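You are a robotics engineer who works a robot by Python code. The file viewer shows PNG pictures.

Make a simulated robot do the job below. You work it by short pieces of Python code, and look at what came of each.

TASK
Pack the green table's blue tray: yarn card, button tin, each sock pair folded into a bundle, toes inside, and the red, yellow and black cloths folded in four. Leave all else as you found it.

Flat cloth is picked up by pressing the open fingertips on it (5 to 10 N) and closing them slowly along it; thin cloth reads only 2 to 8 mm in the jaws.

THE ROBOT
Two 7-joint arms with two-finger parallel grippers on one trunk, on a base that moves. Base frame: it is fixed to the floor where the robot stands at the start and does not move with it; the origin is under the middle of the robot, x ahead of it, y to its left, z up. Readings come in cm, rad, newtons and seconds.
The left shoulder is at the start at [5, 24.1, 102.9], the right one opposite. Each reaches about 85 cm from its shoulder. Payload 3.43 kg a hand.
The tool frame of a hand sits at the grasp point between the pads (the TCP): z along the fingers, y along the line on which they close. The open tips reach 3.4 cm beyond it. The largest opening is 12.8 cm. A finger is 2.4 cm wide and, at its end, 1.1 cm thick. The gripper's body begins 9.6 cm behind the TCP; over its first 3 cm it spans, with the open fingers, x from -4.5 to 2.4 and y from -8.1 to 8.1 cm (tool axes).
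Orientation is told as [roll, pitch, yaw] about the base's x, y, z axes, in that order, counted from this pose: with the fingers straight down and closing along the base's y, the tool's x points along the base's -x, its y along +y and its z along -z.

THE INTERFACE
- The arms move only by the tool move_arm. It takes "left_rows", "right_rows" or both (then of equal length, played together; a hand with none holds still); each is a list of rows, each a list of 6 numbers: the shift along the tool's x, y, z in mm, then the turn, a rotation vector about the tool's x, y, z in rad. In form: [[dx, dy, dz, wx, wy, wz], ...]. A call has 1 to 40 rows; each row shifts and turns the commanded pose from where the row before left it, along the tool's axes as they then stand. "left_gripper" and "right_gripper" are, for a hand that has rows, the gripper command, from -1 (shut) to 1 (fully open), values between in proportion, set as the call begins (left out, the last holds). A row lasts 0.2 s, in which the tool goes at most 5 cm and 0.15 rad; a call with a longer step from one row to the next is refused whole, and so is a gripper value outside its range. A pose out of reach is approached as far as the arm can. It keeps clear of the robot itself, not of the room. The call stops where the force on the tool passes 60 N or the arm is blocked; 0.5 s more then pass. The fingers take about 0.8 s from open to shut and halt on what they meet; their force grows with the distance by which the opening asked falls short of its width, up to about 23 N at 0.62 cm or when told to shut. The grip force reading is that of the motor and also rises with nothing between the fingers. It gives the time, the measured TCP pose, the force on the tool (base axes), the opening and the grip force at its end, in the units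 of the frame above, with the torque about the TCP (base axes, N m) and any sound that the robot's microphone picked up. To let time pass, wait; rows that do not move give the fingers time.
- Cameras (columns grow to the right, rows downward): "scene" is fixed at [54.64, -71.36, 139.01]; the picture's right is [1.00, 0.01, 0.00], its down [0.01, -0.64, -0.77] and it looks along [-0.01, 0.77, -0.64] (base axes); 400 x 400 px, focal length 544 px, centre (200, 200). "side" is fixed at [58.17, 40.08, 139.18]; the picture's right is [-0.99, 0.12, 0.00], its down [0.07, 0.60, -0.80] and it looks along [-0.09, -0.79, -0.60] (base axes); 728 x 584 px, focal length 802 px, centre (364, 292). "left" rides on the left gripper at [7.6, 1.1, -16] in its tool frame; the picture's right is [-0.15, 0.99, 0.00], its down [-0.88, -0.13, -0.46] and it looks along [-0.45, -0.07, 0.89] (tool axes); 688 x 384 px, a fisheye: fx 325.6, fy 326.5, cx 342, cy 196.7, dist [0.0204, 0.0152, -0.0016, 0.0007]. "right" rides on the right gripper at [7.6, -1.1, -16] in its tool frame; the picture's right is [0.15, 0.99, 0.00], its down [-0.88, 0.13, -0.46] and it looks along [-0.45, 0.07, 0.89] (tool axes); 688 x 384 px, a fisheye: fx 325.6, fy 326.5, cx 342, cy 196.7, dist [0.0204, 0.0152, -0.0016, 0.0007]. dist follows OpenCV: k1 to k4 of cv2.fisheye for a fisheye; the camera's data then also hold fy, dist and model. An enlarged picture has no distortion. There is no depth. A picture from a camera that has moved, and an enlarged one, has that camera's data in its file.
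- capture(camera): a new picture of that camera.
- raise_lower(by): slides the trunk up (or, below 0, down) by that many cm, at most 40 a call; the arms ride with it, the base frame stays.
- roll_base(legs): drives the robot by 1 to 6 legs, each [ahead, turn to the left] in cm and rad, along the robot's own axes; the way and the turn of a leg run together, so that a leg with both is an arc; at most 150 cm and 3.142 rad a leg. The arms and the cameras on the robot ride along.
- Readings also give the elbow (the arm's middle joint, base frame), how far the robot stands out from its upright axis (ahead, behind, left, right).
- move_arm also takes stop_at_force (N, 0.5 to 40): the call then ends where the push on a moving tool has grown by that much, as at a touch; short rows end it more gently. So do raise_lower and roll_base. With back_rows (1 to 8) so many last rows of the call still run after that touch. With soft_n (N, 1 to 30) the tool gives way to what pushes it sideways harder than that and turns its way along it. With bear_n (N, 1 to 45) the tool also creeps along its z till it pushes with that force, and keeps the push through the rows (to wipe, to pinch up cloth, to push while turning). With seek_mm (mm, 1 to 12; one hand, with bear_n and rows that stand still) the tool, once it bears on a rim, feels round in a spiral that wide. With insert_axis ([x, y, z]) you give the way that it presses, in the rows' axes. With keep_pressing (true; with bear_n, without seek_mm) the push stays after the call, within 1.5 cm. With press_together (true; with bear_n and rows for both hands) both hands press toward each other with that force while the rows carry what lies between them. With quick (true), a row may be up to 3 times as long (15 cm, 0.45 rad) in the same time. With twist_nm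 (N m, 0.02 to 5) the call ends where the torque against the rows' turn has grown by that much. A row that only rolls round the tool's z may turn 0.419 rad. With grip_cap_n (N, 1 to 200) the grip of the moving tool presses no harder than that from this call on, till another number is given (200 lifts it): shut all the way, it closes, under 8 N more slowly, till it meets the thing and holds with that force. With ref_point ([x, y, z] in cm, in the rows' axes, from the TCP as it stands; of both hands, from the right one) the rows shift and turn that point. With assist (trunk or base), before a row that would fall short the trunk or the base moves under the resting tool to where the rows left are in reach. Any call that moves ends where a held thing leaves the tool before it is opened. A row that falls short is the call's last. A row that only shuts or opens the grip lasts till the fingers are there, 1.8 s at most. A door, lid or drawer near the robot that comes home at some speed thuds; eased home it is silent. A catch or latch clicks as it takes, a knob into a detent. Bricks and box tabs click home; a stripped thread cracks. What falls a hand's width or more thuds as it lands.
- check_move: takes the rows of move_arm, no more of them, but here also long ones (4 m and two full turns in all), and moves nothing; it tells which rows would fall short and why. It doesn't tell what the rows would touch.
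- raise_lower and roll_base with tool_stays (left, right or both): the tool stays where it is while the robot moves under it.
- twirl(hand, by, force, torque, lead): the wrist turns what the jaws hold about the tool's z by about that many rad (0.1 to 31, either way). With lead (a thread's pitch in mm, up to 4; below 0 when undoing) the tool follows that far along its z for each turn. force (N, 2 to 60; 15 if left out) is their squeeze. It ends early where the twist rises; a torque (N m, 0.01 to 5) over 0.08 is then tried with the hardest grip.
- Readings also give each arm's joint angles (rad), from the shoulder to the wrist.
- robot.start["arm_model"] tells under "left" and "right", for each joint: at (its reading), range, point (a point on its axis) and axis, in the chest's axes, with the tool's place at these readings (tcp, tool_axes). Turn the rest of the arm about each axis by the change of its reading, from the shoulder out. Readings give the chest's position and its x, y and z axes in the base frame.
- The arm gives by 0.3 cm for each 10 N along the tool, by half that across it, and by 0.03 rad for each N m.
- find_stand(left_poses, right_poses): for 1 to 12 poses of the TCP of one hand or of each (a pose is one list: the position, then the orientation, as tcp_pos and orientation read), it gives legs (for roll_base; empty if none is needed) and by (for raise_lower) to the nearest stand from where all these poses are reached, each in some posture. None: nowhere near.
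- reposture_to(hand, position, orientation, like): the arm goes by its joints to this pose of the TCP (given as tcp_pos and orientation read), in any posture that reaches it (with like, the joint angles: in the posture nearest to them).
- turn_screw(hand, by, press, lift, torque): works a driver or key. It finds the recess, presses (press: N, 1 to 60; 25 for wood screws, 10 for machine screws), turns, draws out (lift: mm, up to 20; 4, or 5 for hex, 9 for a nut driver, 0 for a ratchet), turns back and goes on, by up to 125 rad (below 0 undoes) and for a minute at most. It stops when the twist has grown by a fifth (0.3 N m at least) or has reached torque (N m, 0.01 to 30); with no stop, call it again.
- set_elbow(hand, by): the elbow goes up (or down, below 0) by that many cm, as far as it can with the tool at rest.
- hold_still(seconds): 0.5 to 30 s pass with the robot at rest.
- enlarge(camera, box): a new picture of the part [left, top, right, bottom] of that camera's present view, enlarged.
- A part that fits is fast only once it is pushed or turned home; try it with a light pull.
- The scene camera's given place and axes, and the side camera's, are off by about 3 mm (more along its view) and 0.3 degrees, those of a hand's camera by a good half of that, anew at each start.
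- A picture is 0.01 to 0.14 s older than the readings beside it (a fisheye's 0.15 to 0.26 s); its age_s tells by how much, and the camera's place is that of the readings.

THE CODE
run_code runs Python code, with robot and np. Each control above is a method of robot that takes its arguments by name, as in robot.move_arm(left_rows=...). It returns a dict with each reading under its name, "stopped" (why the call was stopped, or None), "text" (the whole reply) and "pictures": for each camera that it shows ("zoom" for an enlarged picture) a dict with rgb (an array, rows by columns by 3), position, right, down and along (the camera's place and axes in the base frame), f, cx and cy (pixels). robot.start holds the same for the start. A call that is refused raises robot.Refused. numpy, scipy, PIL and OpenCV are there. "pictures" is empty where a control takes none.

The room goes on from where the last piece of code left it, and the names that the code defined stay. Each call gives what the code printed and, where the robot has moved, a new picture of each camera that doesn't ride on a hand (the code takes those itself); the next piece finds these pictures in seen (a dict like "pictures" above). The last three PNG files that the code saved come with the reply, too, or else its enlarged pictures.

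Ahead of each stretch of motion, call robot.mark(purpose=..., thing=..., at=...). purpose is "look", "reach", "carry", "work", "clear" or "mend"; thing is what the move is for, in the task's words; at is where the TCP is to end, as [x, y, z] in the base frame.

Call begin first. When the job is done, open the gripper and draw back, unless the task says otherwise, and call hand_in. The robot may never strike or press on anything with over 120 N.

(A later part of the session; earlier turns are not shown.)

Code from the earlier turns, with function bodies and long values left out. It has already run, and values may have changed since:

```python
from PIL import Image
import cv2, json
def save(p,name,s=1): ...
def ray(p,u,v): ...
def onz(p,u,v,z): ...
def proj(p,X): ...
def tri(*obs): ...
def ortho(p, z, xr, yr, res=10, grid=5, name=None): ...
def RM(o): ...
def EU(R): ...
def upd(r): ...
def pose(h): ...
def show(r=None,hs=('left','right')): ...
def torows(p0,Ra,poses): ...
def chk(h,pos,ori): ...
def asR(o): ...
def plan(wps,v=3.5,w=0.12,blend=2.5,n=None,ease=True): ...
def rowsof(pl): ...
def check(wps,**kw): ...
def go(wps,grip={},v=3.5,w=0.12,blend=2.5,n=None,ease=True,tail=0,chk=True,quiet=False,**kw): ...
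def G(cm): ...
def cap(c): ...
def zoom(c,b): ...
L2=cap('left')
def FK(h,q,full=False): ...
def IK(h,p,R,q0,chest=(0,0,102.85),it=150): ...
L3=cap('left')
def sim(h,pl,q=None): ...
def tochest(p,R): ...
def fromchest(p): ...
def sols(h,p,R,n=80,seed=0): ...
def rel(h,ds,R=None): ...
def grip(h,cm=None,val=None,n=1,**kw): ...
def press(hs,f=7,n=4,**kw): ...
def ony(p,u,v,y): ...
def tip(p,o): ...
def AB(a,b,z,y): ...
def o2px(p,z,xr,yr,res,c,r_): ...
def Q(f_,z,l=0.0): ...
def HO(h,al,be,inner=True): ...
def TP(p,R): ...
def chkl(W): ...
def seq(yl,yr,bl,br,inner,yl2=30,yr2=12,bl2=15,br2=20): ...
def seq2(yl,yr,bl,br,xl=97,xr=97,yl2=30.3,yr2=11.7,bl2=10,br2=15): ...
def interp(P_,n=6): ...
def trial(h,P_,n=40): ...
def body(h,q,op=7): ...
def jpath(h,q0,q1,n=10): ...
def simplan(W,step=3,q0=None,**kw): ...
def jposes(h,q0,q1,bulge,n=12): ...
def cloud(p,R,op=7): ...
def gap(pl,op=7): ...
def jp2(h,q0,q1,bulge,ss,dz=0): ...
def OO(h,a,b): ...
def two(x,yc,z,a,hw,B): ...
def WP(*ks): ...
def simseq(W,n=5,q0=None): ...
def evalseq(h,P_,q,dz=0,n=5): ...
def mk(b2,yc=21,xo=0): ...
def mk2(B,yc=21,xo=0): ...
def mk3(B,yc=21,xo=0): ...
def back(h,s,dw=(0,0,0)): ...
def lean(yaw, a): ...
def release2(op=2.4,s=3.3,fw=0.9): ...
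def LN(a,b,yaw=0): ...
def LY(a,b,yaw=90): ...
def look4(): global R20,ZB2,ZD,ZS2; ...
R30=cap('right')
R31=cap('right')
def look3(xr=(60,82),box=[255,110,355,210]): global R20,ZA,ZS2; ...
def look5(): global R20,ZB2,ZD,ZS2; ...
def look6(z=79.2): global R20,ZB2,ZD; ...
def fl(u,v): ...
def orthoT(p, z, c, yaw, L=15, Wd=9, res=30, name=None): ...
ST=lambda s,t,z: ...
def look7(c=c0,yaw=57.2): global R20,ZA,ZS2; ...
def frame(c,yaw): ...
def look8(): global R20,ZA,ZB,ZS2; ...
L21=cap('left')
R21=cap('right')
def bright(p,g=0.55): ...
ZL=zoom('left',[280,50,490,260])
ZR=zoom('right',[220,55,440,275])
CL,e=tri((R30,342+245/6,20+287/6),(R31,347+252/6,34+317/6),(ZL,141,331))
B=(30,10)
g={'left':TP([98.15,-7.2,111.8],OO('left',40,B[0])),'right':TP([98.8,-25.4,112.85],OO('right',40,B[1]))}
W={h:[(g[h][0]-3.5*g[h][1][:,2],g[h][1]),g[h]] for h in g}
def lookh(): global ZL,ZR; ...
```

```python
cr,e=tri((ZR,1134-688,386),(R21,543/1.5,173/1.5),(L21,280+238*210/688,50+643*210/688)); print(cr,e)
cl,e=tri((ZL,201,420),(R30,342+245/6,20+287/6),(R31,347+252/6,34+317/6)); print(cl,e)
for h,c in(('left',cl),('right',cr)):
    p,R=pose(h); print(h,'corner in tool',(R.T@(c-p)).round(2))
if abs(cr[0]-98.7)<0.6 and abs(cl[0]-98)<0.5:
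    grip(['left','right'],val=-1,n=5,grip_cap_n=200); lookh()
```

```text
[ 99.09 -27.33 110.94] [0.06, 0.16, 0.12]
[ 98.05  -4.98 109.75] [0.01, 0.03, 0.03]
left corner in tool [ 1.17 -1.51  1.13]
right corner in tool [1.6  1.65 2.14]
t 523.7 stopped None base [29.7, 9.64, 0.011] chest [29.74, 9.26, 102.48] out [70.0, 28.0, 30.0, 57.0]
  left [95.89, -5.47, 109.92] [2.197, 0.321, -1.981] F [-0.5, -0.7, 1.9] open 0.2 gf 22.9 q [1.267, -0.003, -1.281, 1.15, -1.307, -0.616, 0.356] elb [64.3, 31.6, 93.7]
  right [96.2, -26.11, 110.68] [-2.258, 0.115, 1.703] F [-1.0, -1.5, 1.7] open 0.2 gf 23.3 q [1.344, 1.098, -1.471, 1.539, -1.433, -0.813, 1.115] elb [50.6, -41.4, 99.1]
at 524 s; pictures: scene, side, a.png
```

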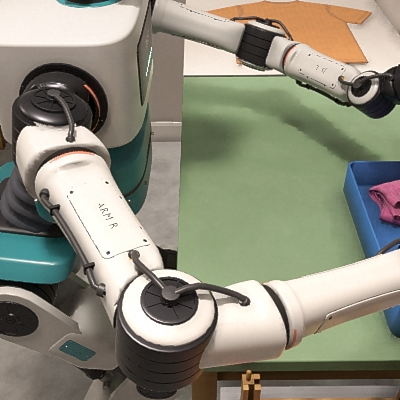

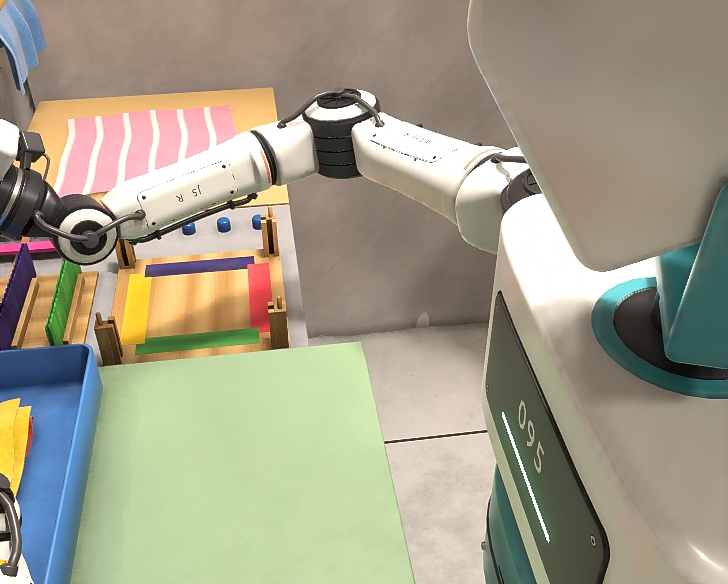

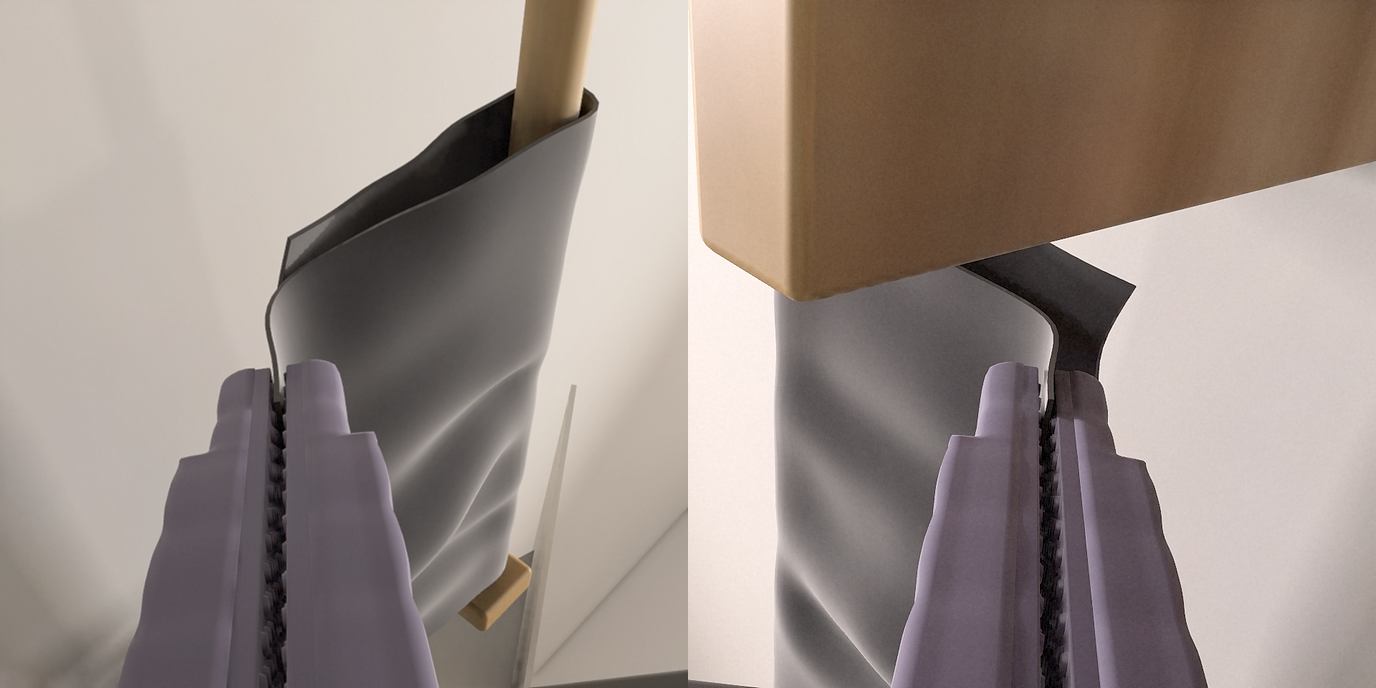

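```python
ks=[two(90,-16,(115.0,115.7),22,9.15,B),two(82,-14.5,(115.8,116.1),-2,9.25,B),two(78.5,-8,112.5,-22,9.35,B),two(78,10,110,-38,9.45,B),two(78.3,20.3,107,-44,9.5,B),two(78.3,21.3,104,-46,9.5,B)]
W=WP(*ks)
simplan(W,v=2.5,w=0.09,blend=3,step=4); print(check(W,v=2.5,w=0.09,blend=3))
```

```text
left 28 rows
   0 True tcp [ 95.2   -5.45 110.24] q [ 1.25  0.01 -1.26  1.21 -1.22 -0.6   0.26] minz 95.7 maxx 100.4 el [64. 32. 93.] wr [79.  6. 98.]
   4 True tcp [ 87.58  -5.08 113.64] q [ 1.33  0.1  -1.21  1.69 -0.36 -0.89 -0.4 ] minz 101.2 maxx 92.1 el [65. 35. 96.] wr [ 69.   7. 106.]
   8 True tcp [ 80.63  -3.77 115.47] q [ 1.46  0.06 -1.07  1.93  0.16 -1.34 -0.53] minz 106.8 maxx 83.8 el [ 66.  34. 100.] wr [ 60.   8. 115.]
  12 True tcp [ 76.54   1.66 114.13] q [ 1.49  0.1  -0.84  2.06  0.56 -1.67 -0.51] minz 108.5 maxx 80.7 el [ 66.  35. 101.] wr [ 57.  13. 120.]
  16 True tcp [ 75.73  10.63 112.85] q [ 1.42  0.26 -0.6   2.14  0.87 -1.8  -0.56] minz 107.4 maxx 80.5 el [ 65.  41. 100.] wr [ 58.  22. 123.]
  20 True tcp [ 75.71  20.29 111.82] q [ 1.34  0.45 -0.35  2.13  1.16 -1.89 -0.66] minz 106.4 maxx 80.8 el [62. 46. 98.] wr [ 59.  32. 124.]
  24 True tcp [ 76.09  29.6  109.39] q [ 1.2   0.63 -0.13  2.07  1.34 -1.92 -0.84] minz 104.0 maxx 81.4 el [59. 52. 95.] wr [ 61.  41. 123.]
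  27 True tcp [ 76.25  32.5  106.12] q [ 1.07  0.69 -0.05  2.06  1.38 -1.91 -0.91] minz 100.8 maxx 81.6 el [56. 53. 93.] wr [ 62.  44. 121.]
right 28 rows
   0 True tcp [ 95.46 -26.08 110.98] q [ 1.35  1.13 -1.46  1.6  -1.39 -0.78  1.07] minz 96.4 maxx 100.9 el [ 50. -42.  99.] wr [ 77. -30.  97.]
   4 True tcp [ 87.27 -25.69 114.19] q [ 1.53  1.47 -1.43  2.08 -0.61 -0.51  0.48] minz 101.7 maxx 92.1 el [ 40. -45. 103.] wr [ 66. -30. 105.]
   8 True tcp [ 80.22 -24.53 115.83] q [ 1.77  1.62 -1.26  2.29  0.81 -0.64 -0.6 ] minz 107.2 maxx 83.8 el [ 35. -46. 103.] wr [ 57. -29. 115.]
  12 True tcp [ 76.16 -19.29 114.32] q [ 1.91  1.43 -1.1   2.32  1.28 -1.19 -0.69] minz 108.9 maxx 80.7 el [ 41. -45. 105.] wr [ 54. -23. 121.]
  16 True tcp [ 75.38 -10.45 113.05] q [ 2.    1.05 -1.13  2.26  1.33 -1.51 -0.44] minz 107.4 maxx 80.5 el [ 50. -41. 110.] wr [ 55. -15. 124.]
  20 True tcp [ 75.39  -0.89 112.07] q [ 2.06  0.69 -1.2   2.11  1.36 -1.65 -0.24] minz 106.4 maxx 80.8 el [ 57. -33. 115.] wr [ 57.  -5. 126.]
  24 True tcp [ 75.8    8.33 109.66] q [ 2.06  0.38 -1.27  1.92  1.35 -1.66 -0.1 ] minz 104.0 maxx 81.4 el [ 61. -24. 117.] wr [ 59.   4. 126.]
  27 True tcp [ 75.97  11.21 106.41] q [ 2.02  0.3  -1.32  1.89  1.33 -1.64 -0.05] minz 100.8 maxx 81.6 el [ 62. -22. 116.] wr [ 60.   7. 123.]
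28 rows: every row is in reach
at 524 s; pictures: scene, side
```

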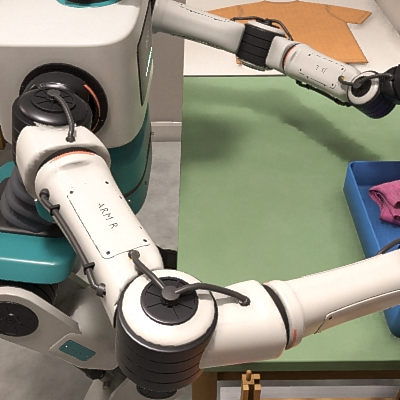

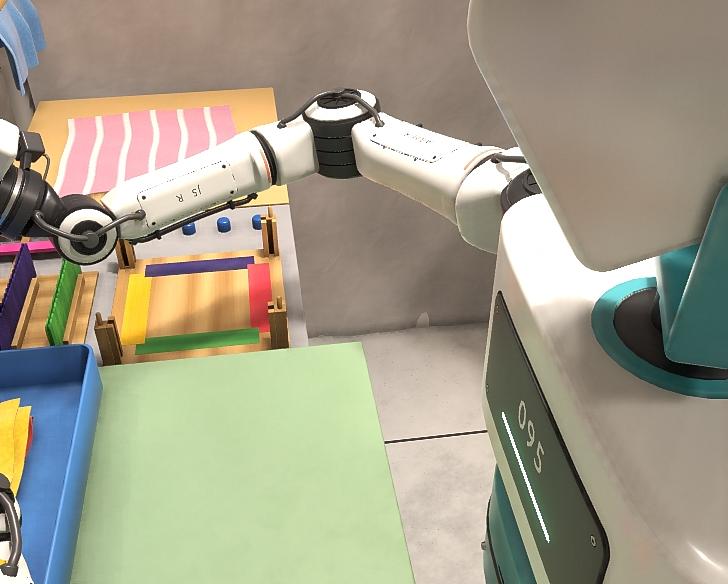

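```python
robot.mark(purpose='carry',thing='black cloth',at=[76.2,21.3,106.2])
go(W,v=2.5,w=0.09,blend=3,tail=3)
L21=cap('left'); R21=cap('right'); ZS2=zoom('scene',[260,0,400,170])
Image.fromarray(np.vstack([bright(L21,0.75),bright(R21,0.75)])).save('a.png'); save(ZS2,'b.png',2)
```

```text
t 530.0 stopped None base [29.7, 9.64, 0.011] chest [29.74, 9.26, 102.43] out [50.0, 28.0, 56.0, 38.0]
  left [76.34, 32.56, 106.17] [0.843, -0.365, -1.953] F [-1.2, -1.0, 2.2] open 0.2 gf 22.7 q [1.127, 0.941, -0.257, 2.059, 1.534, -1.653, -0.883] elb [52.1, 58.3, 96.2]
  right [75.85, 11.22, 106.52] [-0.782, -0.134, 1.698] F [-2.8, 1.8, 0.1] open 0.2 gf 22.7 q [2.03, 0.312, -1.326, 1.895, 1.335, -1.618, -0.044] elb [61.7, -22.3, 116.2]
at 532 s; pictures: scene, side, a.png, b.png
```

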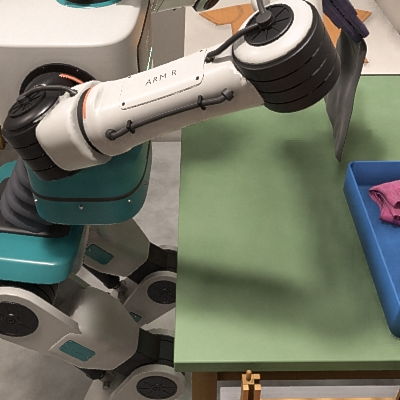

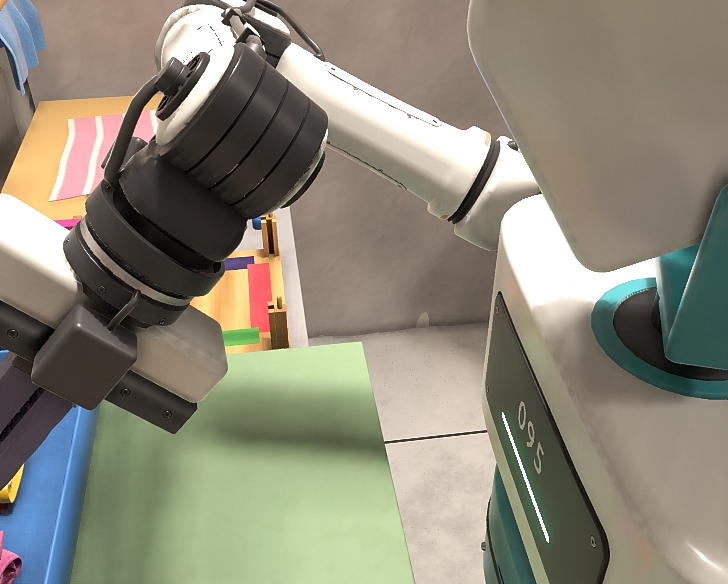

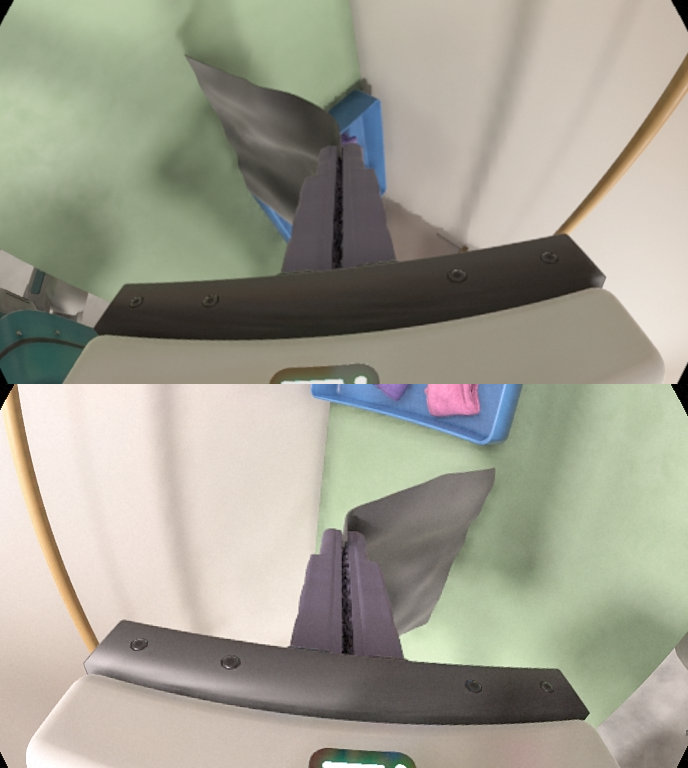

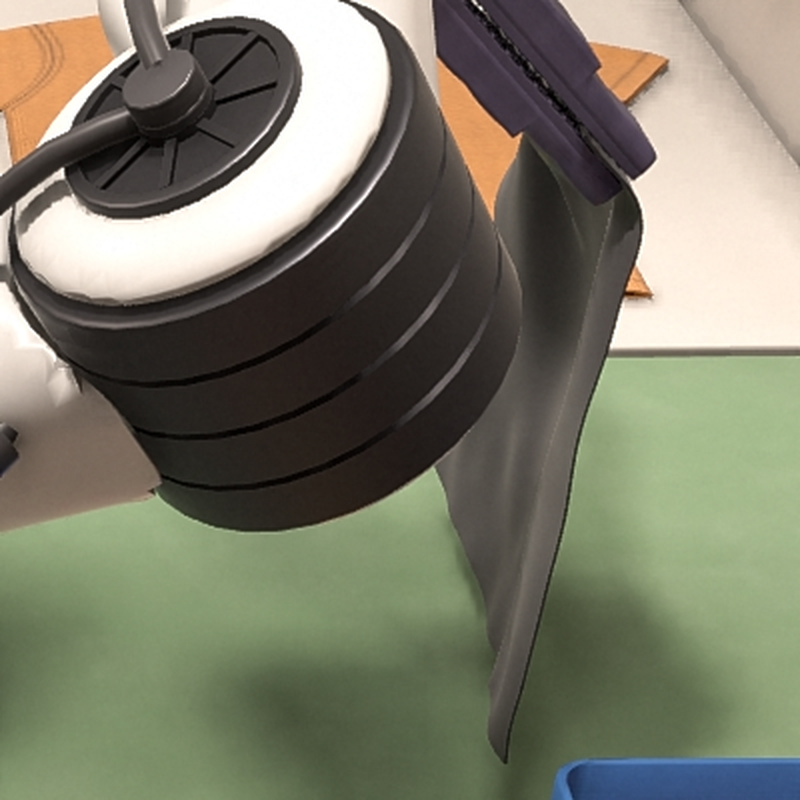

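```python
print(tri((ZS2,507/2,763/2),(R21,494,85)))
print(tri((L21,187,56),(R21,428,238)))
ZL=zoom('left',[160,30,380,250]); ZR=zoom('right',[310,60,530,280])
Image.fromarray(np.hstack([bright(ZL,0.7),bright(ZR,0.7)])).save('a.png')
```

```text
(array([78.02,  8.3 , 82.28]), [0.37, 0.37])
(array([78.89, 32.52, 81.85]), [0.28, 0.28])
at 532 s; pictures: a.png
```

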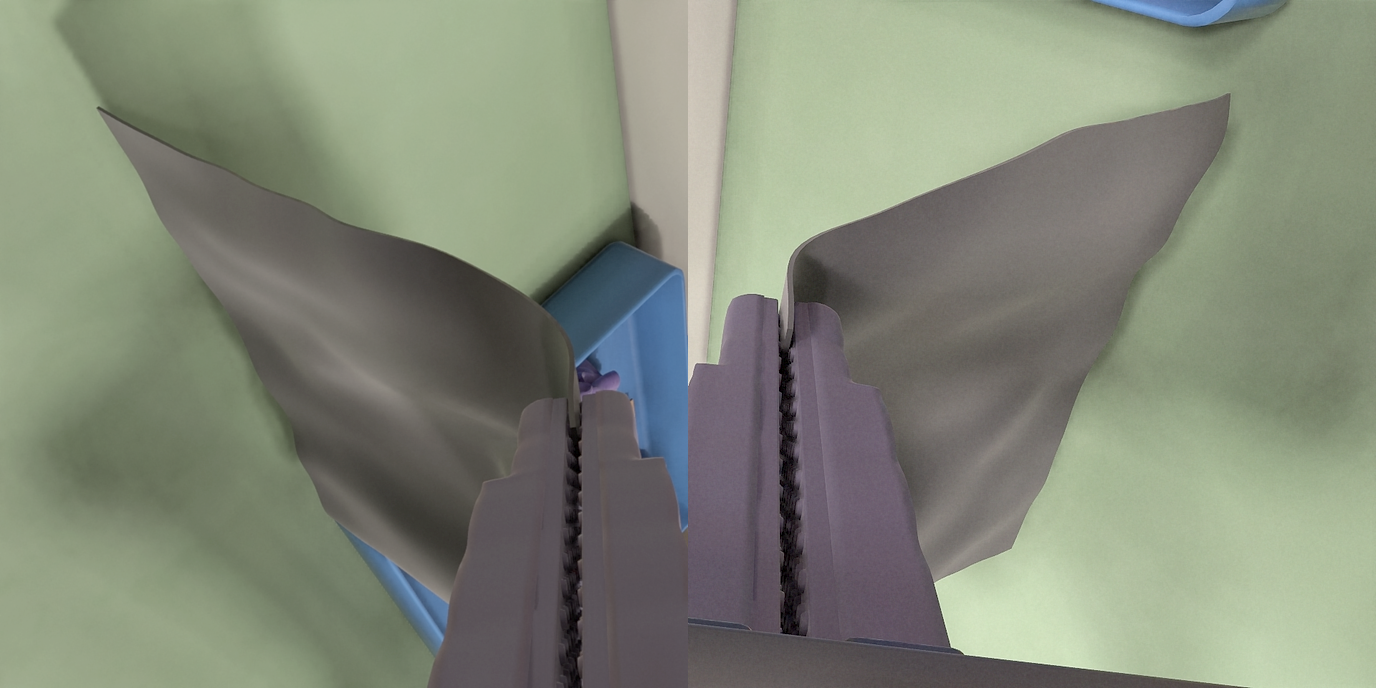

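```python
YC=22.0
ks=[two(77.3,YC,100.3,-50,9.6,B),two(74,YC,97.7,-56,9.6,B),two(68.7,YC,92.7,-68,9.7,B),two(62.8,YC,86.5,-84,9.7,B)]
W=WP(*ks)
robot.mark(purpose='work',thing='black cloth',at=[62.6,YC,89.6])
go(W,v=1.9,w=0.09,blend=2,tail=3)
L21=cap('left'); R21=cap('right'); ZS2=zoom('scene',[230,50,370,190])
def orb(p,*a,**k):
    q=dict(p); q['rgb']=bright(p,0.75); return ortho(q,*a,**k)
a=orb(L21,78.1,(58,84),(4,40),res=18,grid=2); b=orb(R21,78.1,(58,84),(4,40),res=18,grid=2)
Image.fromarray(np.hstack([a,b])).save('o1.png'); save(ZS2,'b.png',2)
```

```text
t 535.4 stopped None base [29.7, 9.64, 0.011] chest [29.74, 9.26, 102.51] out [41.0, 28.0, 60.0, 37.0]
  left [62.51, 33.4, 89.43] [0.115, -0.515, -1.63] F [-1.4, -0.3, 0.7] open 0.2 gf 22.6 q [0.524, 1.169, -0.063, 2.271, 1.888, -1.707, -0.672] elb [42.2, 62.0, 92.9]
  right [62.41, 11.66, 89.91] [-0.101, -0.173, 1.586] F [-1.4, 0.4, -2.7] open 0.2 gf 23.0 q [1.724, 0.29, -1.347, 2.042, 1.689, -1.59, 0.208] elb [64.8, -21.6, 107.6]
at 535 s; pictures: scene, side, o1.png, b.png
```

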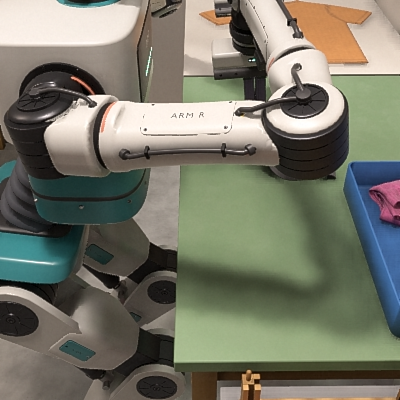

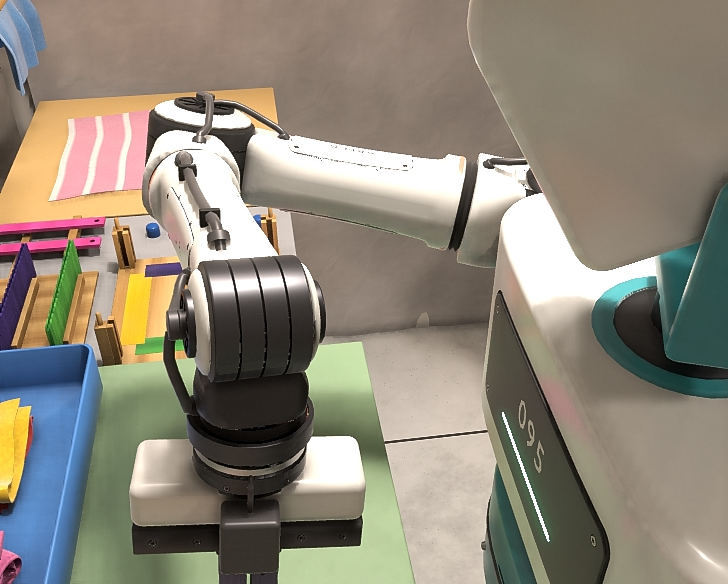

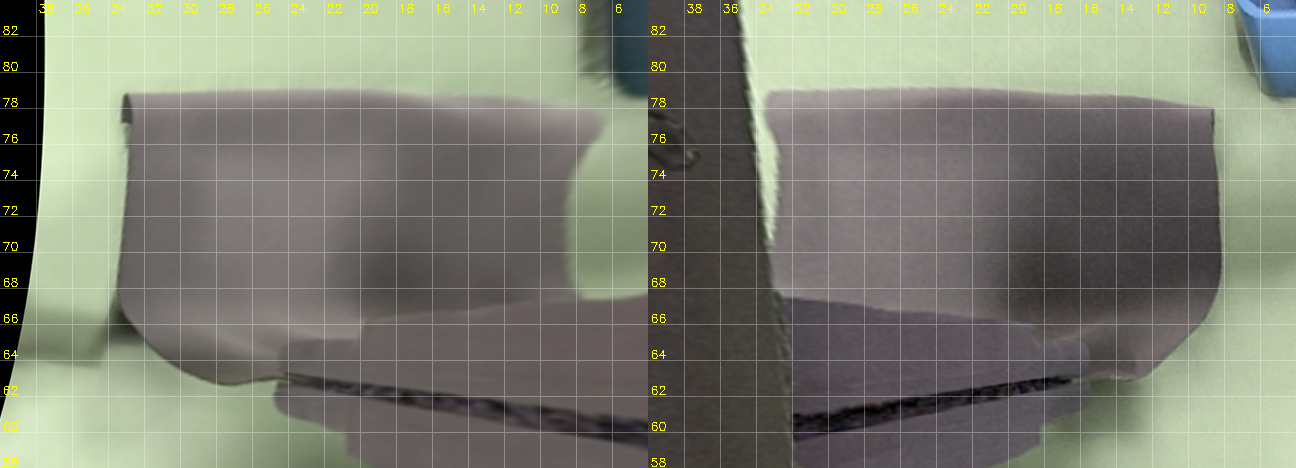

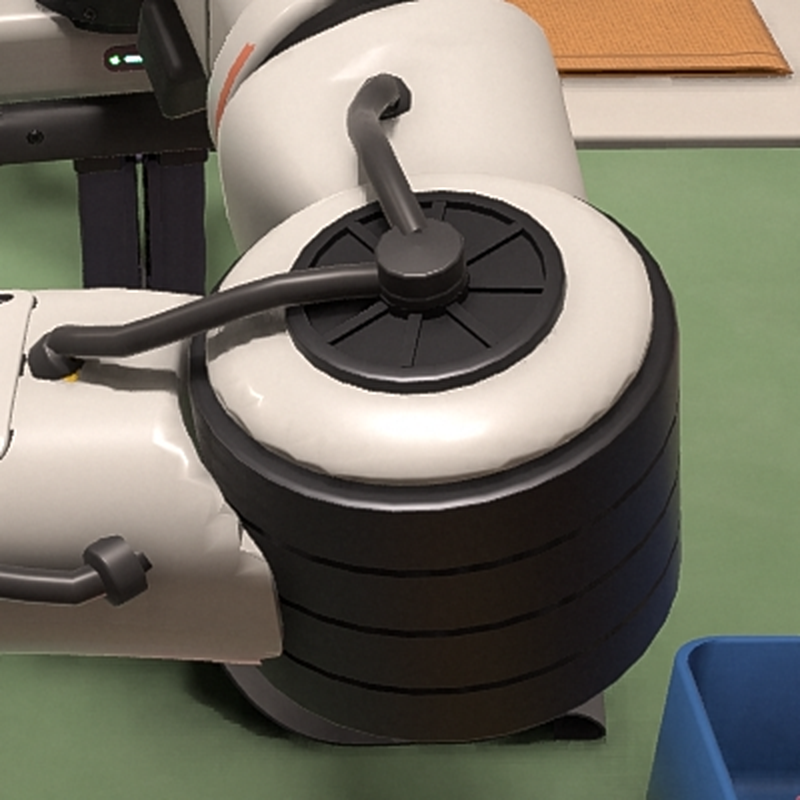

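```python
def zat(cam,p,P,hw):
    uv=proj(p,np.array(P,float)[None,None])[0,0]; h,w=p['rgb'].shape[:2]
    u=int(np.clip(uv[0],hw,w-hw)); v=int(np.clip(uv[1],hw,h-hw))
    return zoom(cam,[u-hw,v-hw,u+hw,v+hw])
S0=cap('scene')
z1=zat('left',L21,[76.5,32,78.5],55); z2=zat('right',R21,[76.5,10,78.5],55); z3=zat('scene',S0,[76,9,78.5],30)
Image.fromarray(np.hstack([bright(z1,0.7),bright(z2,0.7),cv2.resize(bright(z3,0.7),(688,688))])).save('a.png')
```

```text
at 535 s; pictures: none, as the robot has not moved
```

View /tmp/a.png

```text
The path /tmp/a.png does not exist. Please provide a valid path.
```

```python
import os
print(os.getcwd(), z1['rgb'].shape, z2['rgb'].shape, z3['rgb'].shape)
Image.fromarray(np.hstack([bright(z1,0.7),bright(z2,0.7),cv2.resize(bright(z3,0.7),(688,688))])).save('edge.png')
```

```text
/workdir/runs/start0 (688, 688, 3) (688, 688, 3) (400, 400, 3)
at 535 s; pictures: none, as the robot has not moved
```

```python
Image.fromarray(bright(z1,0.7)).save('a.png'); Image.fromarray(bright(z2,0.7)).save('b.png'); Image.fromarray(cv2.resize(bright(z3,0.7),(688,688))).save('c.png')
```

```text
at 535 s; pictures: a.png, b.png, c.png
```

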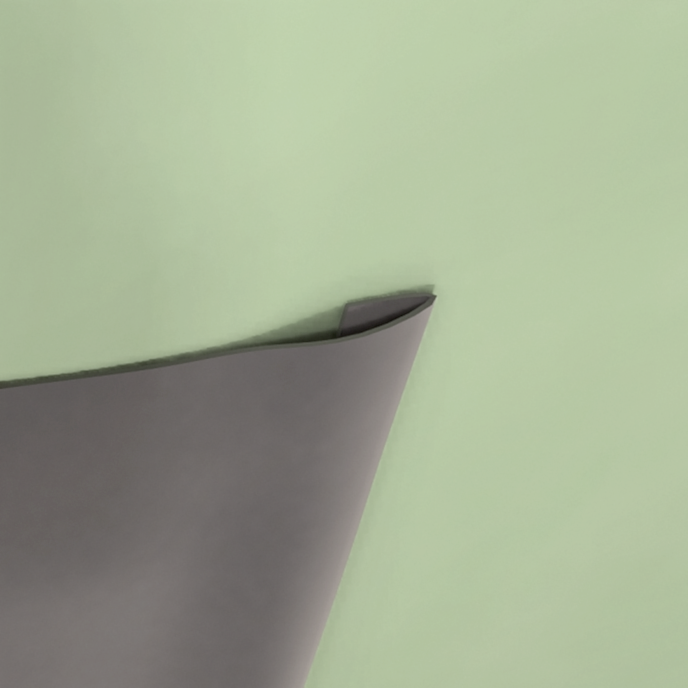

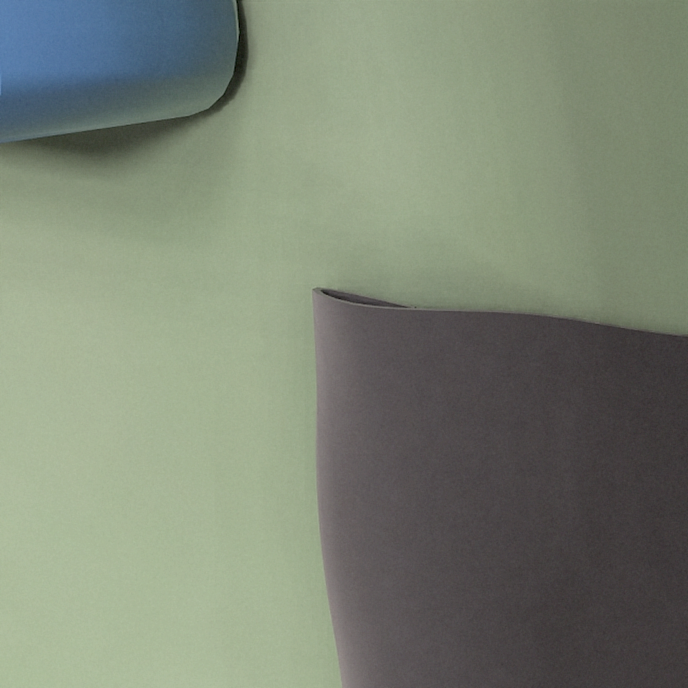

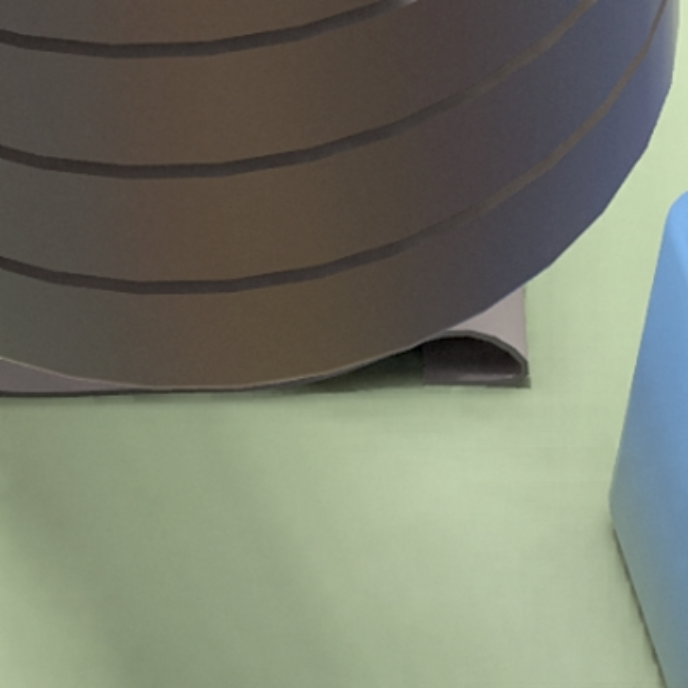

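```python
ks=[two(60,YC,87.3,-84,9.7,B),two(57.3,YC,88.0,-86,9.7,B)]
W=WP(*ks); simplan(W,v=1.2,w=0.09,blend=1); print(check(W,v=1.2,w=0.09,blend=1))
robot.mark(purpose='mend',thing='black cloth',at=[57.1,YC,91.2])
go(W,v=1.2,w=0.09,blend=1,tail=3)
L21=cap('left'); R21=cap('right'); ZS2=zoom('scene',[210,70,350,200])
a=orb(L21,78.1,(54,82),(4,40),res=18,grid=2); b=orb(R21,78.1,(54,82),(4,40),res=18,grid=2)
Image.fromarray(np.hstack([a,b])).save('o1.png'); save(ZS2,'b.png',2)
```

```text
left 7 rows
   0 True tcp [62.16 33.4  89.53] q [ 0.51  1.18 -0.04  2.28  1.9  -1.7  -0.67] minz 86.1 maxx 69.5 el [42. 62. 93.] wr [ 60.  45. 110.]
   3 True tcp [59.27 33.4  90.34] q [ 0.36  1.22  0.15  2.36  1.98 -1.7  -0.63] minz 87.0 maxx 66.6 el [40. 63. 94.] wr [ 57.  45. 111.]
   6 True tcp [57.1  33.4  90.94] q [ 0.29  1.22  0.27  2.4   2.04 -1.73 -0.58] minz 87.7 maxx 64.7 el [39. 63. 93.] wr [ 56.  45. 111.]
   6 True tcp [57.1  33.4  90.94] q [ 0.29  1.22  0.27  2.4   2.04 -1.73 -0.58] minz 87.7 maxx 64.7 el [39. 63. 93.] wr [ 56.  45. 111.]
right 7 rows
   0 True tcp [62.07 11.66 90.  ] q [ 1.73  0.29 -1.34  2.05  1.69 -1.59  0.22] minz 86.2 maxx 69.2 el [ 65. -22. 108.] wr [ 60.   8. 113.]
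   3 True tcp [59.23 11.71 90.75] q [ 1.75  0.27 -1.32  2.11  1.73 -1.6   0.31] minz 87.0 maxx 66.4 el [ 65. -21. 108.] wr [ 57.   8. 114.]
   6 True tcp [57.07 11.71 91.34] q [ 1.76  0.25 -1.29  2.14  1.78 -1.6   0.37] minz 87.7 maxx 64.5 el [ 65. -20. 109.] wr [ 55.   8. 115.]
   6 True tcp [57.07 11.71 91.34] q [ 1.76  0.25 -1.29  2.14  1.78 -1.6   0.37] minz 87.7 maxx 64.5 el [ 65. -20. 109.] wr [ 55.   8. 115.]
7 rows: every row is in reach
t 537.5 stopped None base [29.7, 9.64, 0.011] chest [29.74, 9.26, 102.51] out [42.0, 28.0, 61.0, 36.0]
  left [57.08, 33.41, 90.9] [0.087, -0.525, -1.613] F [0.6, 0.0, 0.5] open 0.2 gf 23.6 q [0.278, 1.208, 0.284, 2.409, 2.035, -1.74, -0.585] elb [39.1, 62.6, 93.0]
  right [57.11, 11.77, 91.35] [-0.073, -0.171, 1.579] F [0.7, 0.9, -3.1] open 0.2 gf 22.5 q [1.763, 0.244, -1.29, 2.142, 1.778, -1.606, 0.372] elb [64.8, -20.3, 108.9]
at 538 s; pictures: scene, side, o1.png, b.png
```

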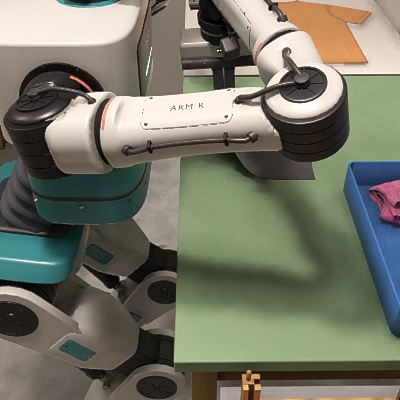

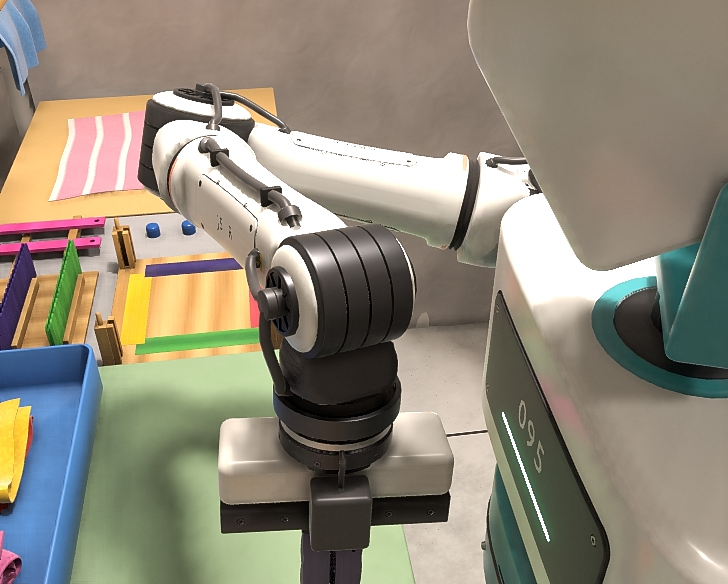

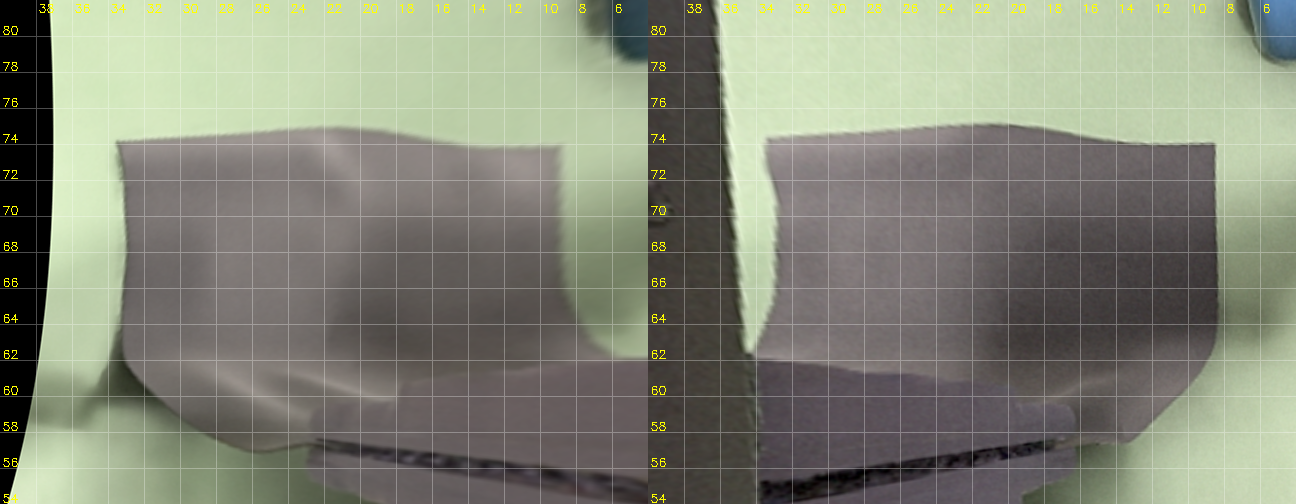

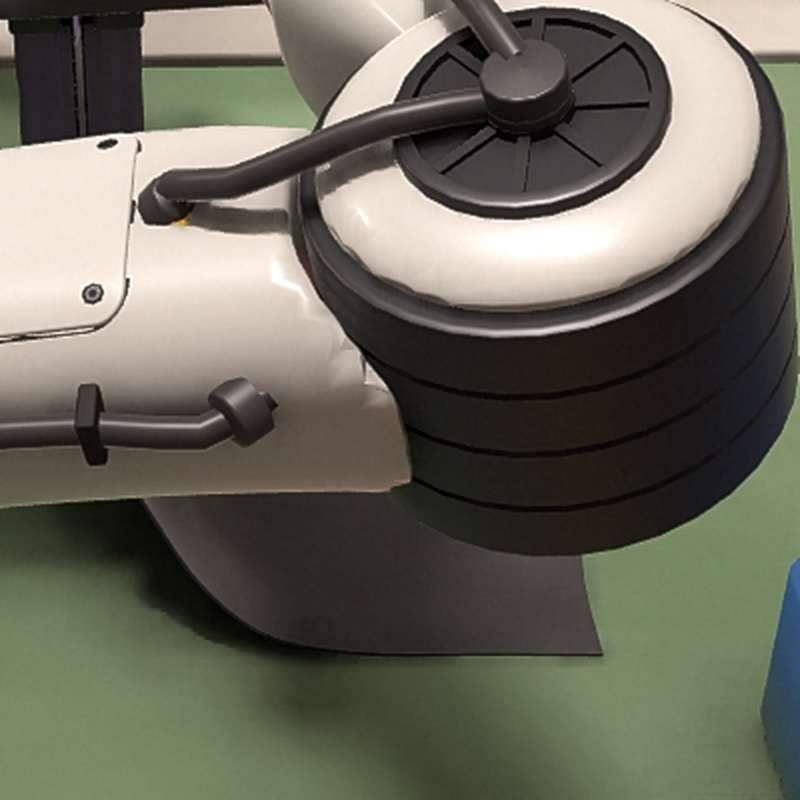

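```python
z1=zat('left',L21,[73,32,78.3],55); z2=zat('left',L21,[73,23,78.3],60); z3=zat('right',R21,[73,19,78.3],70)
Image.fromarray(bright(z1,0.7)).save('a.png'); Image.fromarray(bright(z2,0.7)).save('b.png'); Image.fromarray(bright(z3,0.7)).save('c.png')
```

```text
at 538 s; pictures: a.png, b.png, c.png
```

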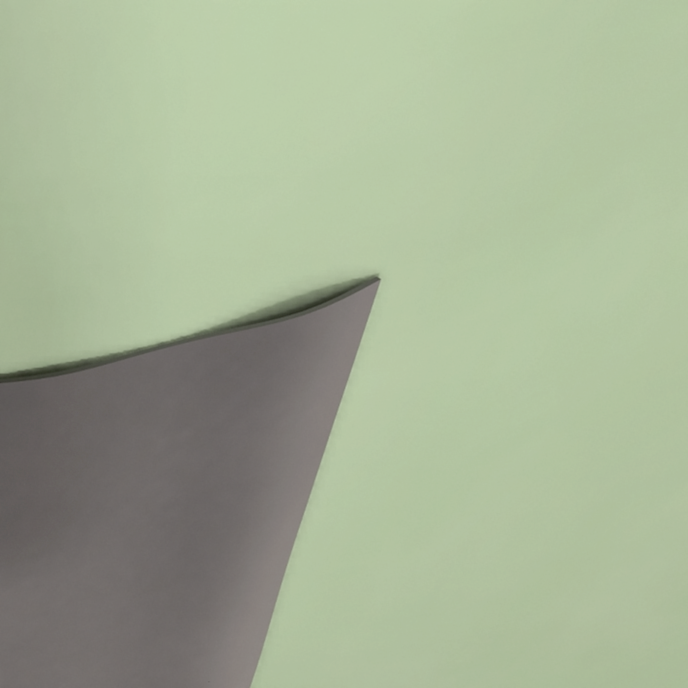

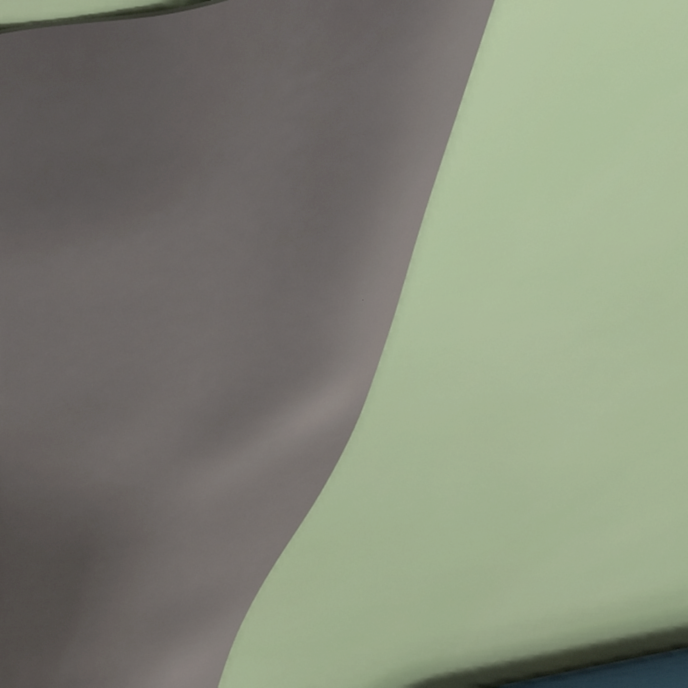

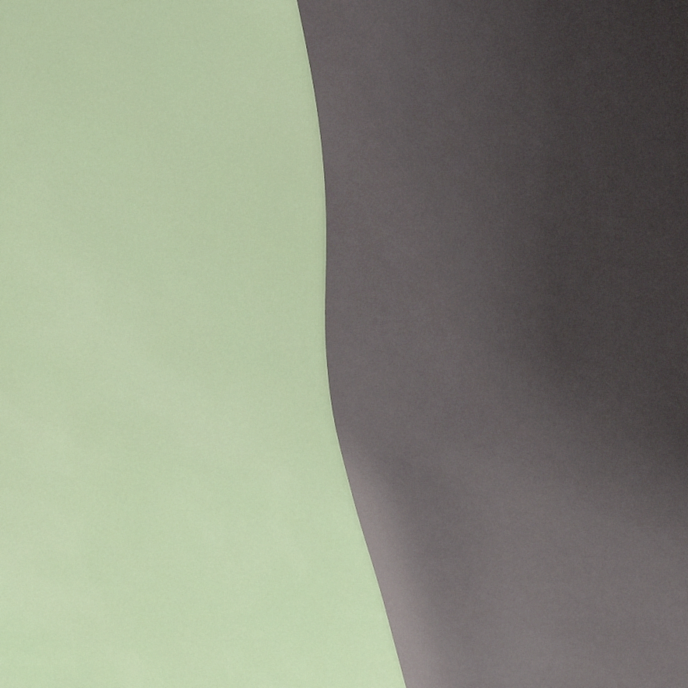

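```python
YC=21.05
ks=[two(60.3,21.6,86.6,-88,9.75,B),two(63.8,21.3,85.3,-97,9.85,B),two(68.1,YC,83,-110,9.95,B),two(71.4,YC,79.9,-120,9.95,B)]
W=WP(*ks); simplan(W,v=1.6,w=0.07,blend=1.5,step=4); print(check(W,v=1.6,w=0.07,blend=1.5))
robot.mark(purpose='work',thing='black cloth',at=[73,YC,82.6])
go(W,v=1.6,w=0.07,blend=1.5,tail=3)
L21=cap('left'); R21=cap('right'); ZS2=zoom('scene',[220,70,360,200])
a=orb(L21,78.1,(56,82),(4,40),res=18,grid=2); b=orb(R21,78.1,(56,82),(4,40),res=18,grid=2)
Image.fromarray(np.hstack([a,b])).save('o1.png'); save(ZS2,'b.png',2)
ZL=zoom('left',[250,70,450,230]); ZR=zoom('right',[240,70,440,230])
Image.fromarray(np.hstack([bright(ZL,0.7),bright(ZR,0.7)])).save('a.png')
```

```text
left 14 rows
   0 True tcp [57.54 33.38 90.69] q [ 0.3   1.22  0.24  2.39  2.03 -1.72 -0.6 ] minz 87.4 maxx 65.1 el [39. 63. 93.] wr [ 56.  45. 111.]
   4 True tcp [62.74 32.92 88.7 ] q [ 0.7   1.13 -0.29  2.16  1.94 -1.76 -0.61] minz 85.5 maxx 71.7 el [45. 61. 93.] wr [ 64.  45. 109.]
   8 True tcp [68.17 32.73 86.21] q [ 0.89  0.89 -0.52  1.78  1.87 -1.95 -0.62] minz 82.0 maxx 79.9 el [51. 57. 91.] wr [ 74.  45. 106.]
  12 True tcp [72.5  32.7  82.78] q [ 1.04  0.77 -0.76  1.41  1.87 -2.01 -0.74] minz 78.0 maxx 86.0 el [55. 54. 92.] wr [ 82.  45. 101.]
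  13 True tcp [72.87 32.71 82.45] q [ 1.06  0.76 -0.79  1.37  1.87 -2.01 -0.75] minz 77.6 maxx 86.5 el [56. 54. 92.] wr [ 83.  45. 100.]
right 14 rows
   0 True tcp [57.56 11.69 91.14] q [ 1.75  0.25 -1.29  2.13  1.77 -1.6   0.35] minz 87.5 maxx 65.0 el [ 65. -21. 109.] wr [ 56.   8. 114.]
   4 True tcp [62.76 11.   89.1 ] q [ 1.65  0.31 -1.33  1.94  1.79 -1.61  0.1 ] minz 85.5 maxx 71.7 el [ 65. -22. 105.] wr [ 64.   7. 112.]
   8 True tcp [68.29 10.58 86.6 ] q [ 1.55  0.28 -1.35  1.57  1.89 -1.69 -0.19] minz 82.0 maxx 80.0 el [ 65. -21. 102.] wr [ 75.   6. 109.]
  12 True tcp [72.7  10.51 83.13] q [ 1.48  0.15 -1.39  1.14  1.95 -1.8  -0.45] minz 78.0 maxx 86.2 el [ 66. -17. 100.] wr [ 84.   6. 103.]
  13 True tcp [73.06 10.5  82.8 ] q [ 1.48  0.14 -1.39  1.1   1.95 -1.81 -0.47] minz 77.6 maxx 86.7 el [ 66. -17. 100.] wr [ 85.   6. 103.]
14 rows: every row is in reach
t 541.0 stopped None base [29.7, 9.64, 0.011] chest [29.75, 9.26, 102.51] out [61.0, 28.0, 53.0, 33.0]
  left [72.85, 32.64, 82.4] [-0.588, -0.447, -1.295] F [-1.7, -0.2, 0.9] open 0.2 gf 23.5 q [1.199, 0.829, -1.047, 1.367, 2.007, -1.89, -0.805] elb [55.5, 55.2, 95.3]
  right [73.04, 10.52, 82.77] [0.531, -0.153, 1.489] F [0.0, 0.2, -2.6] open 0.2 gf 22.9 q [1.473, 0.133, -1.382, 1.098, 1.95, -1.812, -0.48] elb [65.8, -16.8, 99.9]
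at 541 s; pictures: scene, side, o1.png, b.png, a.png
```

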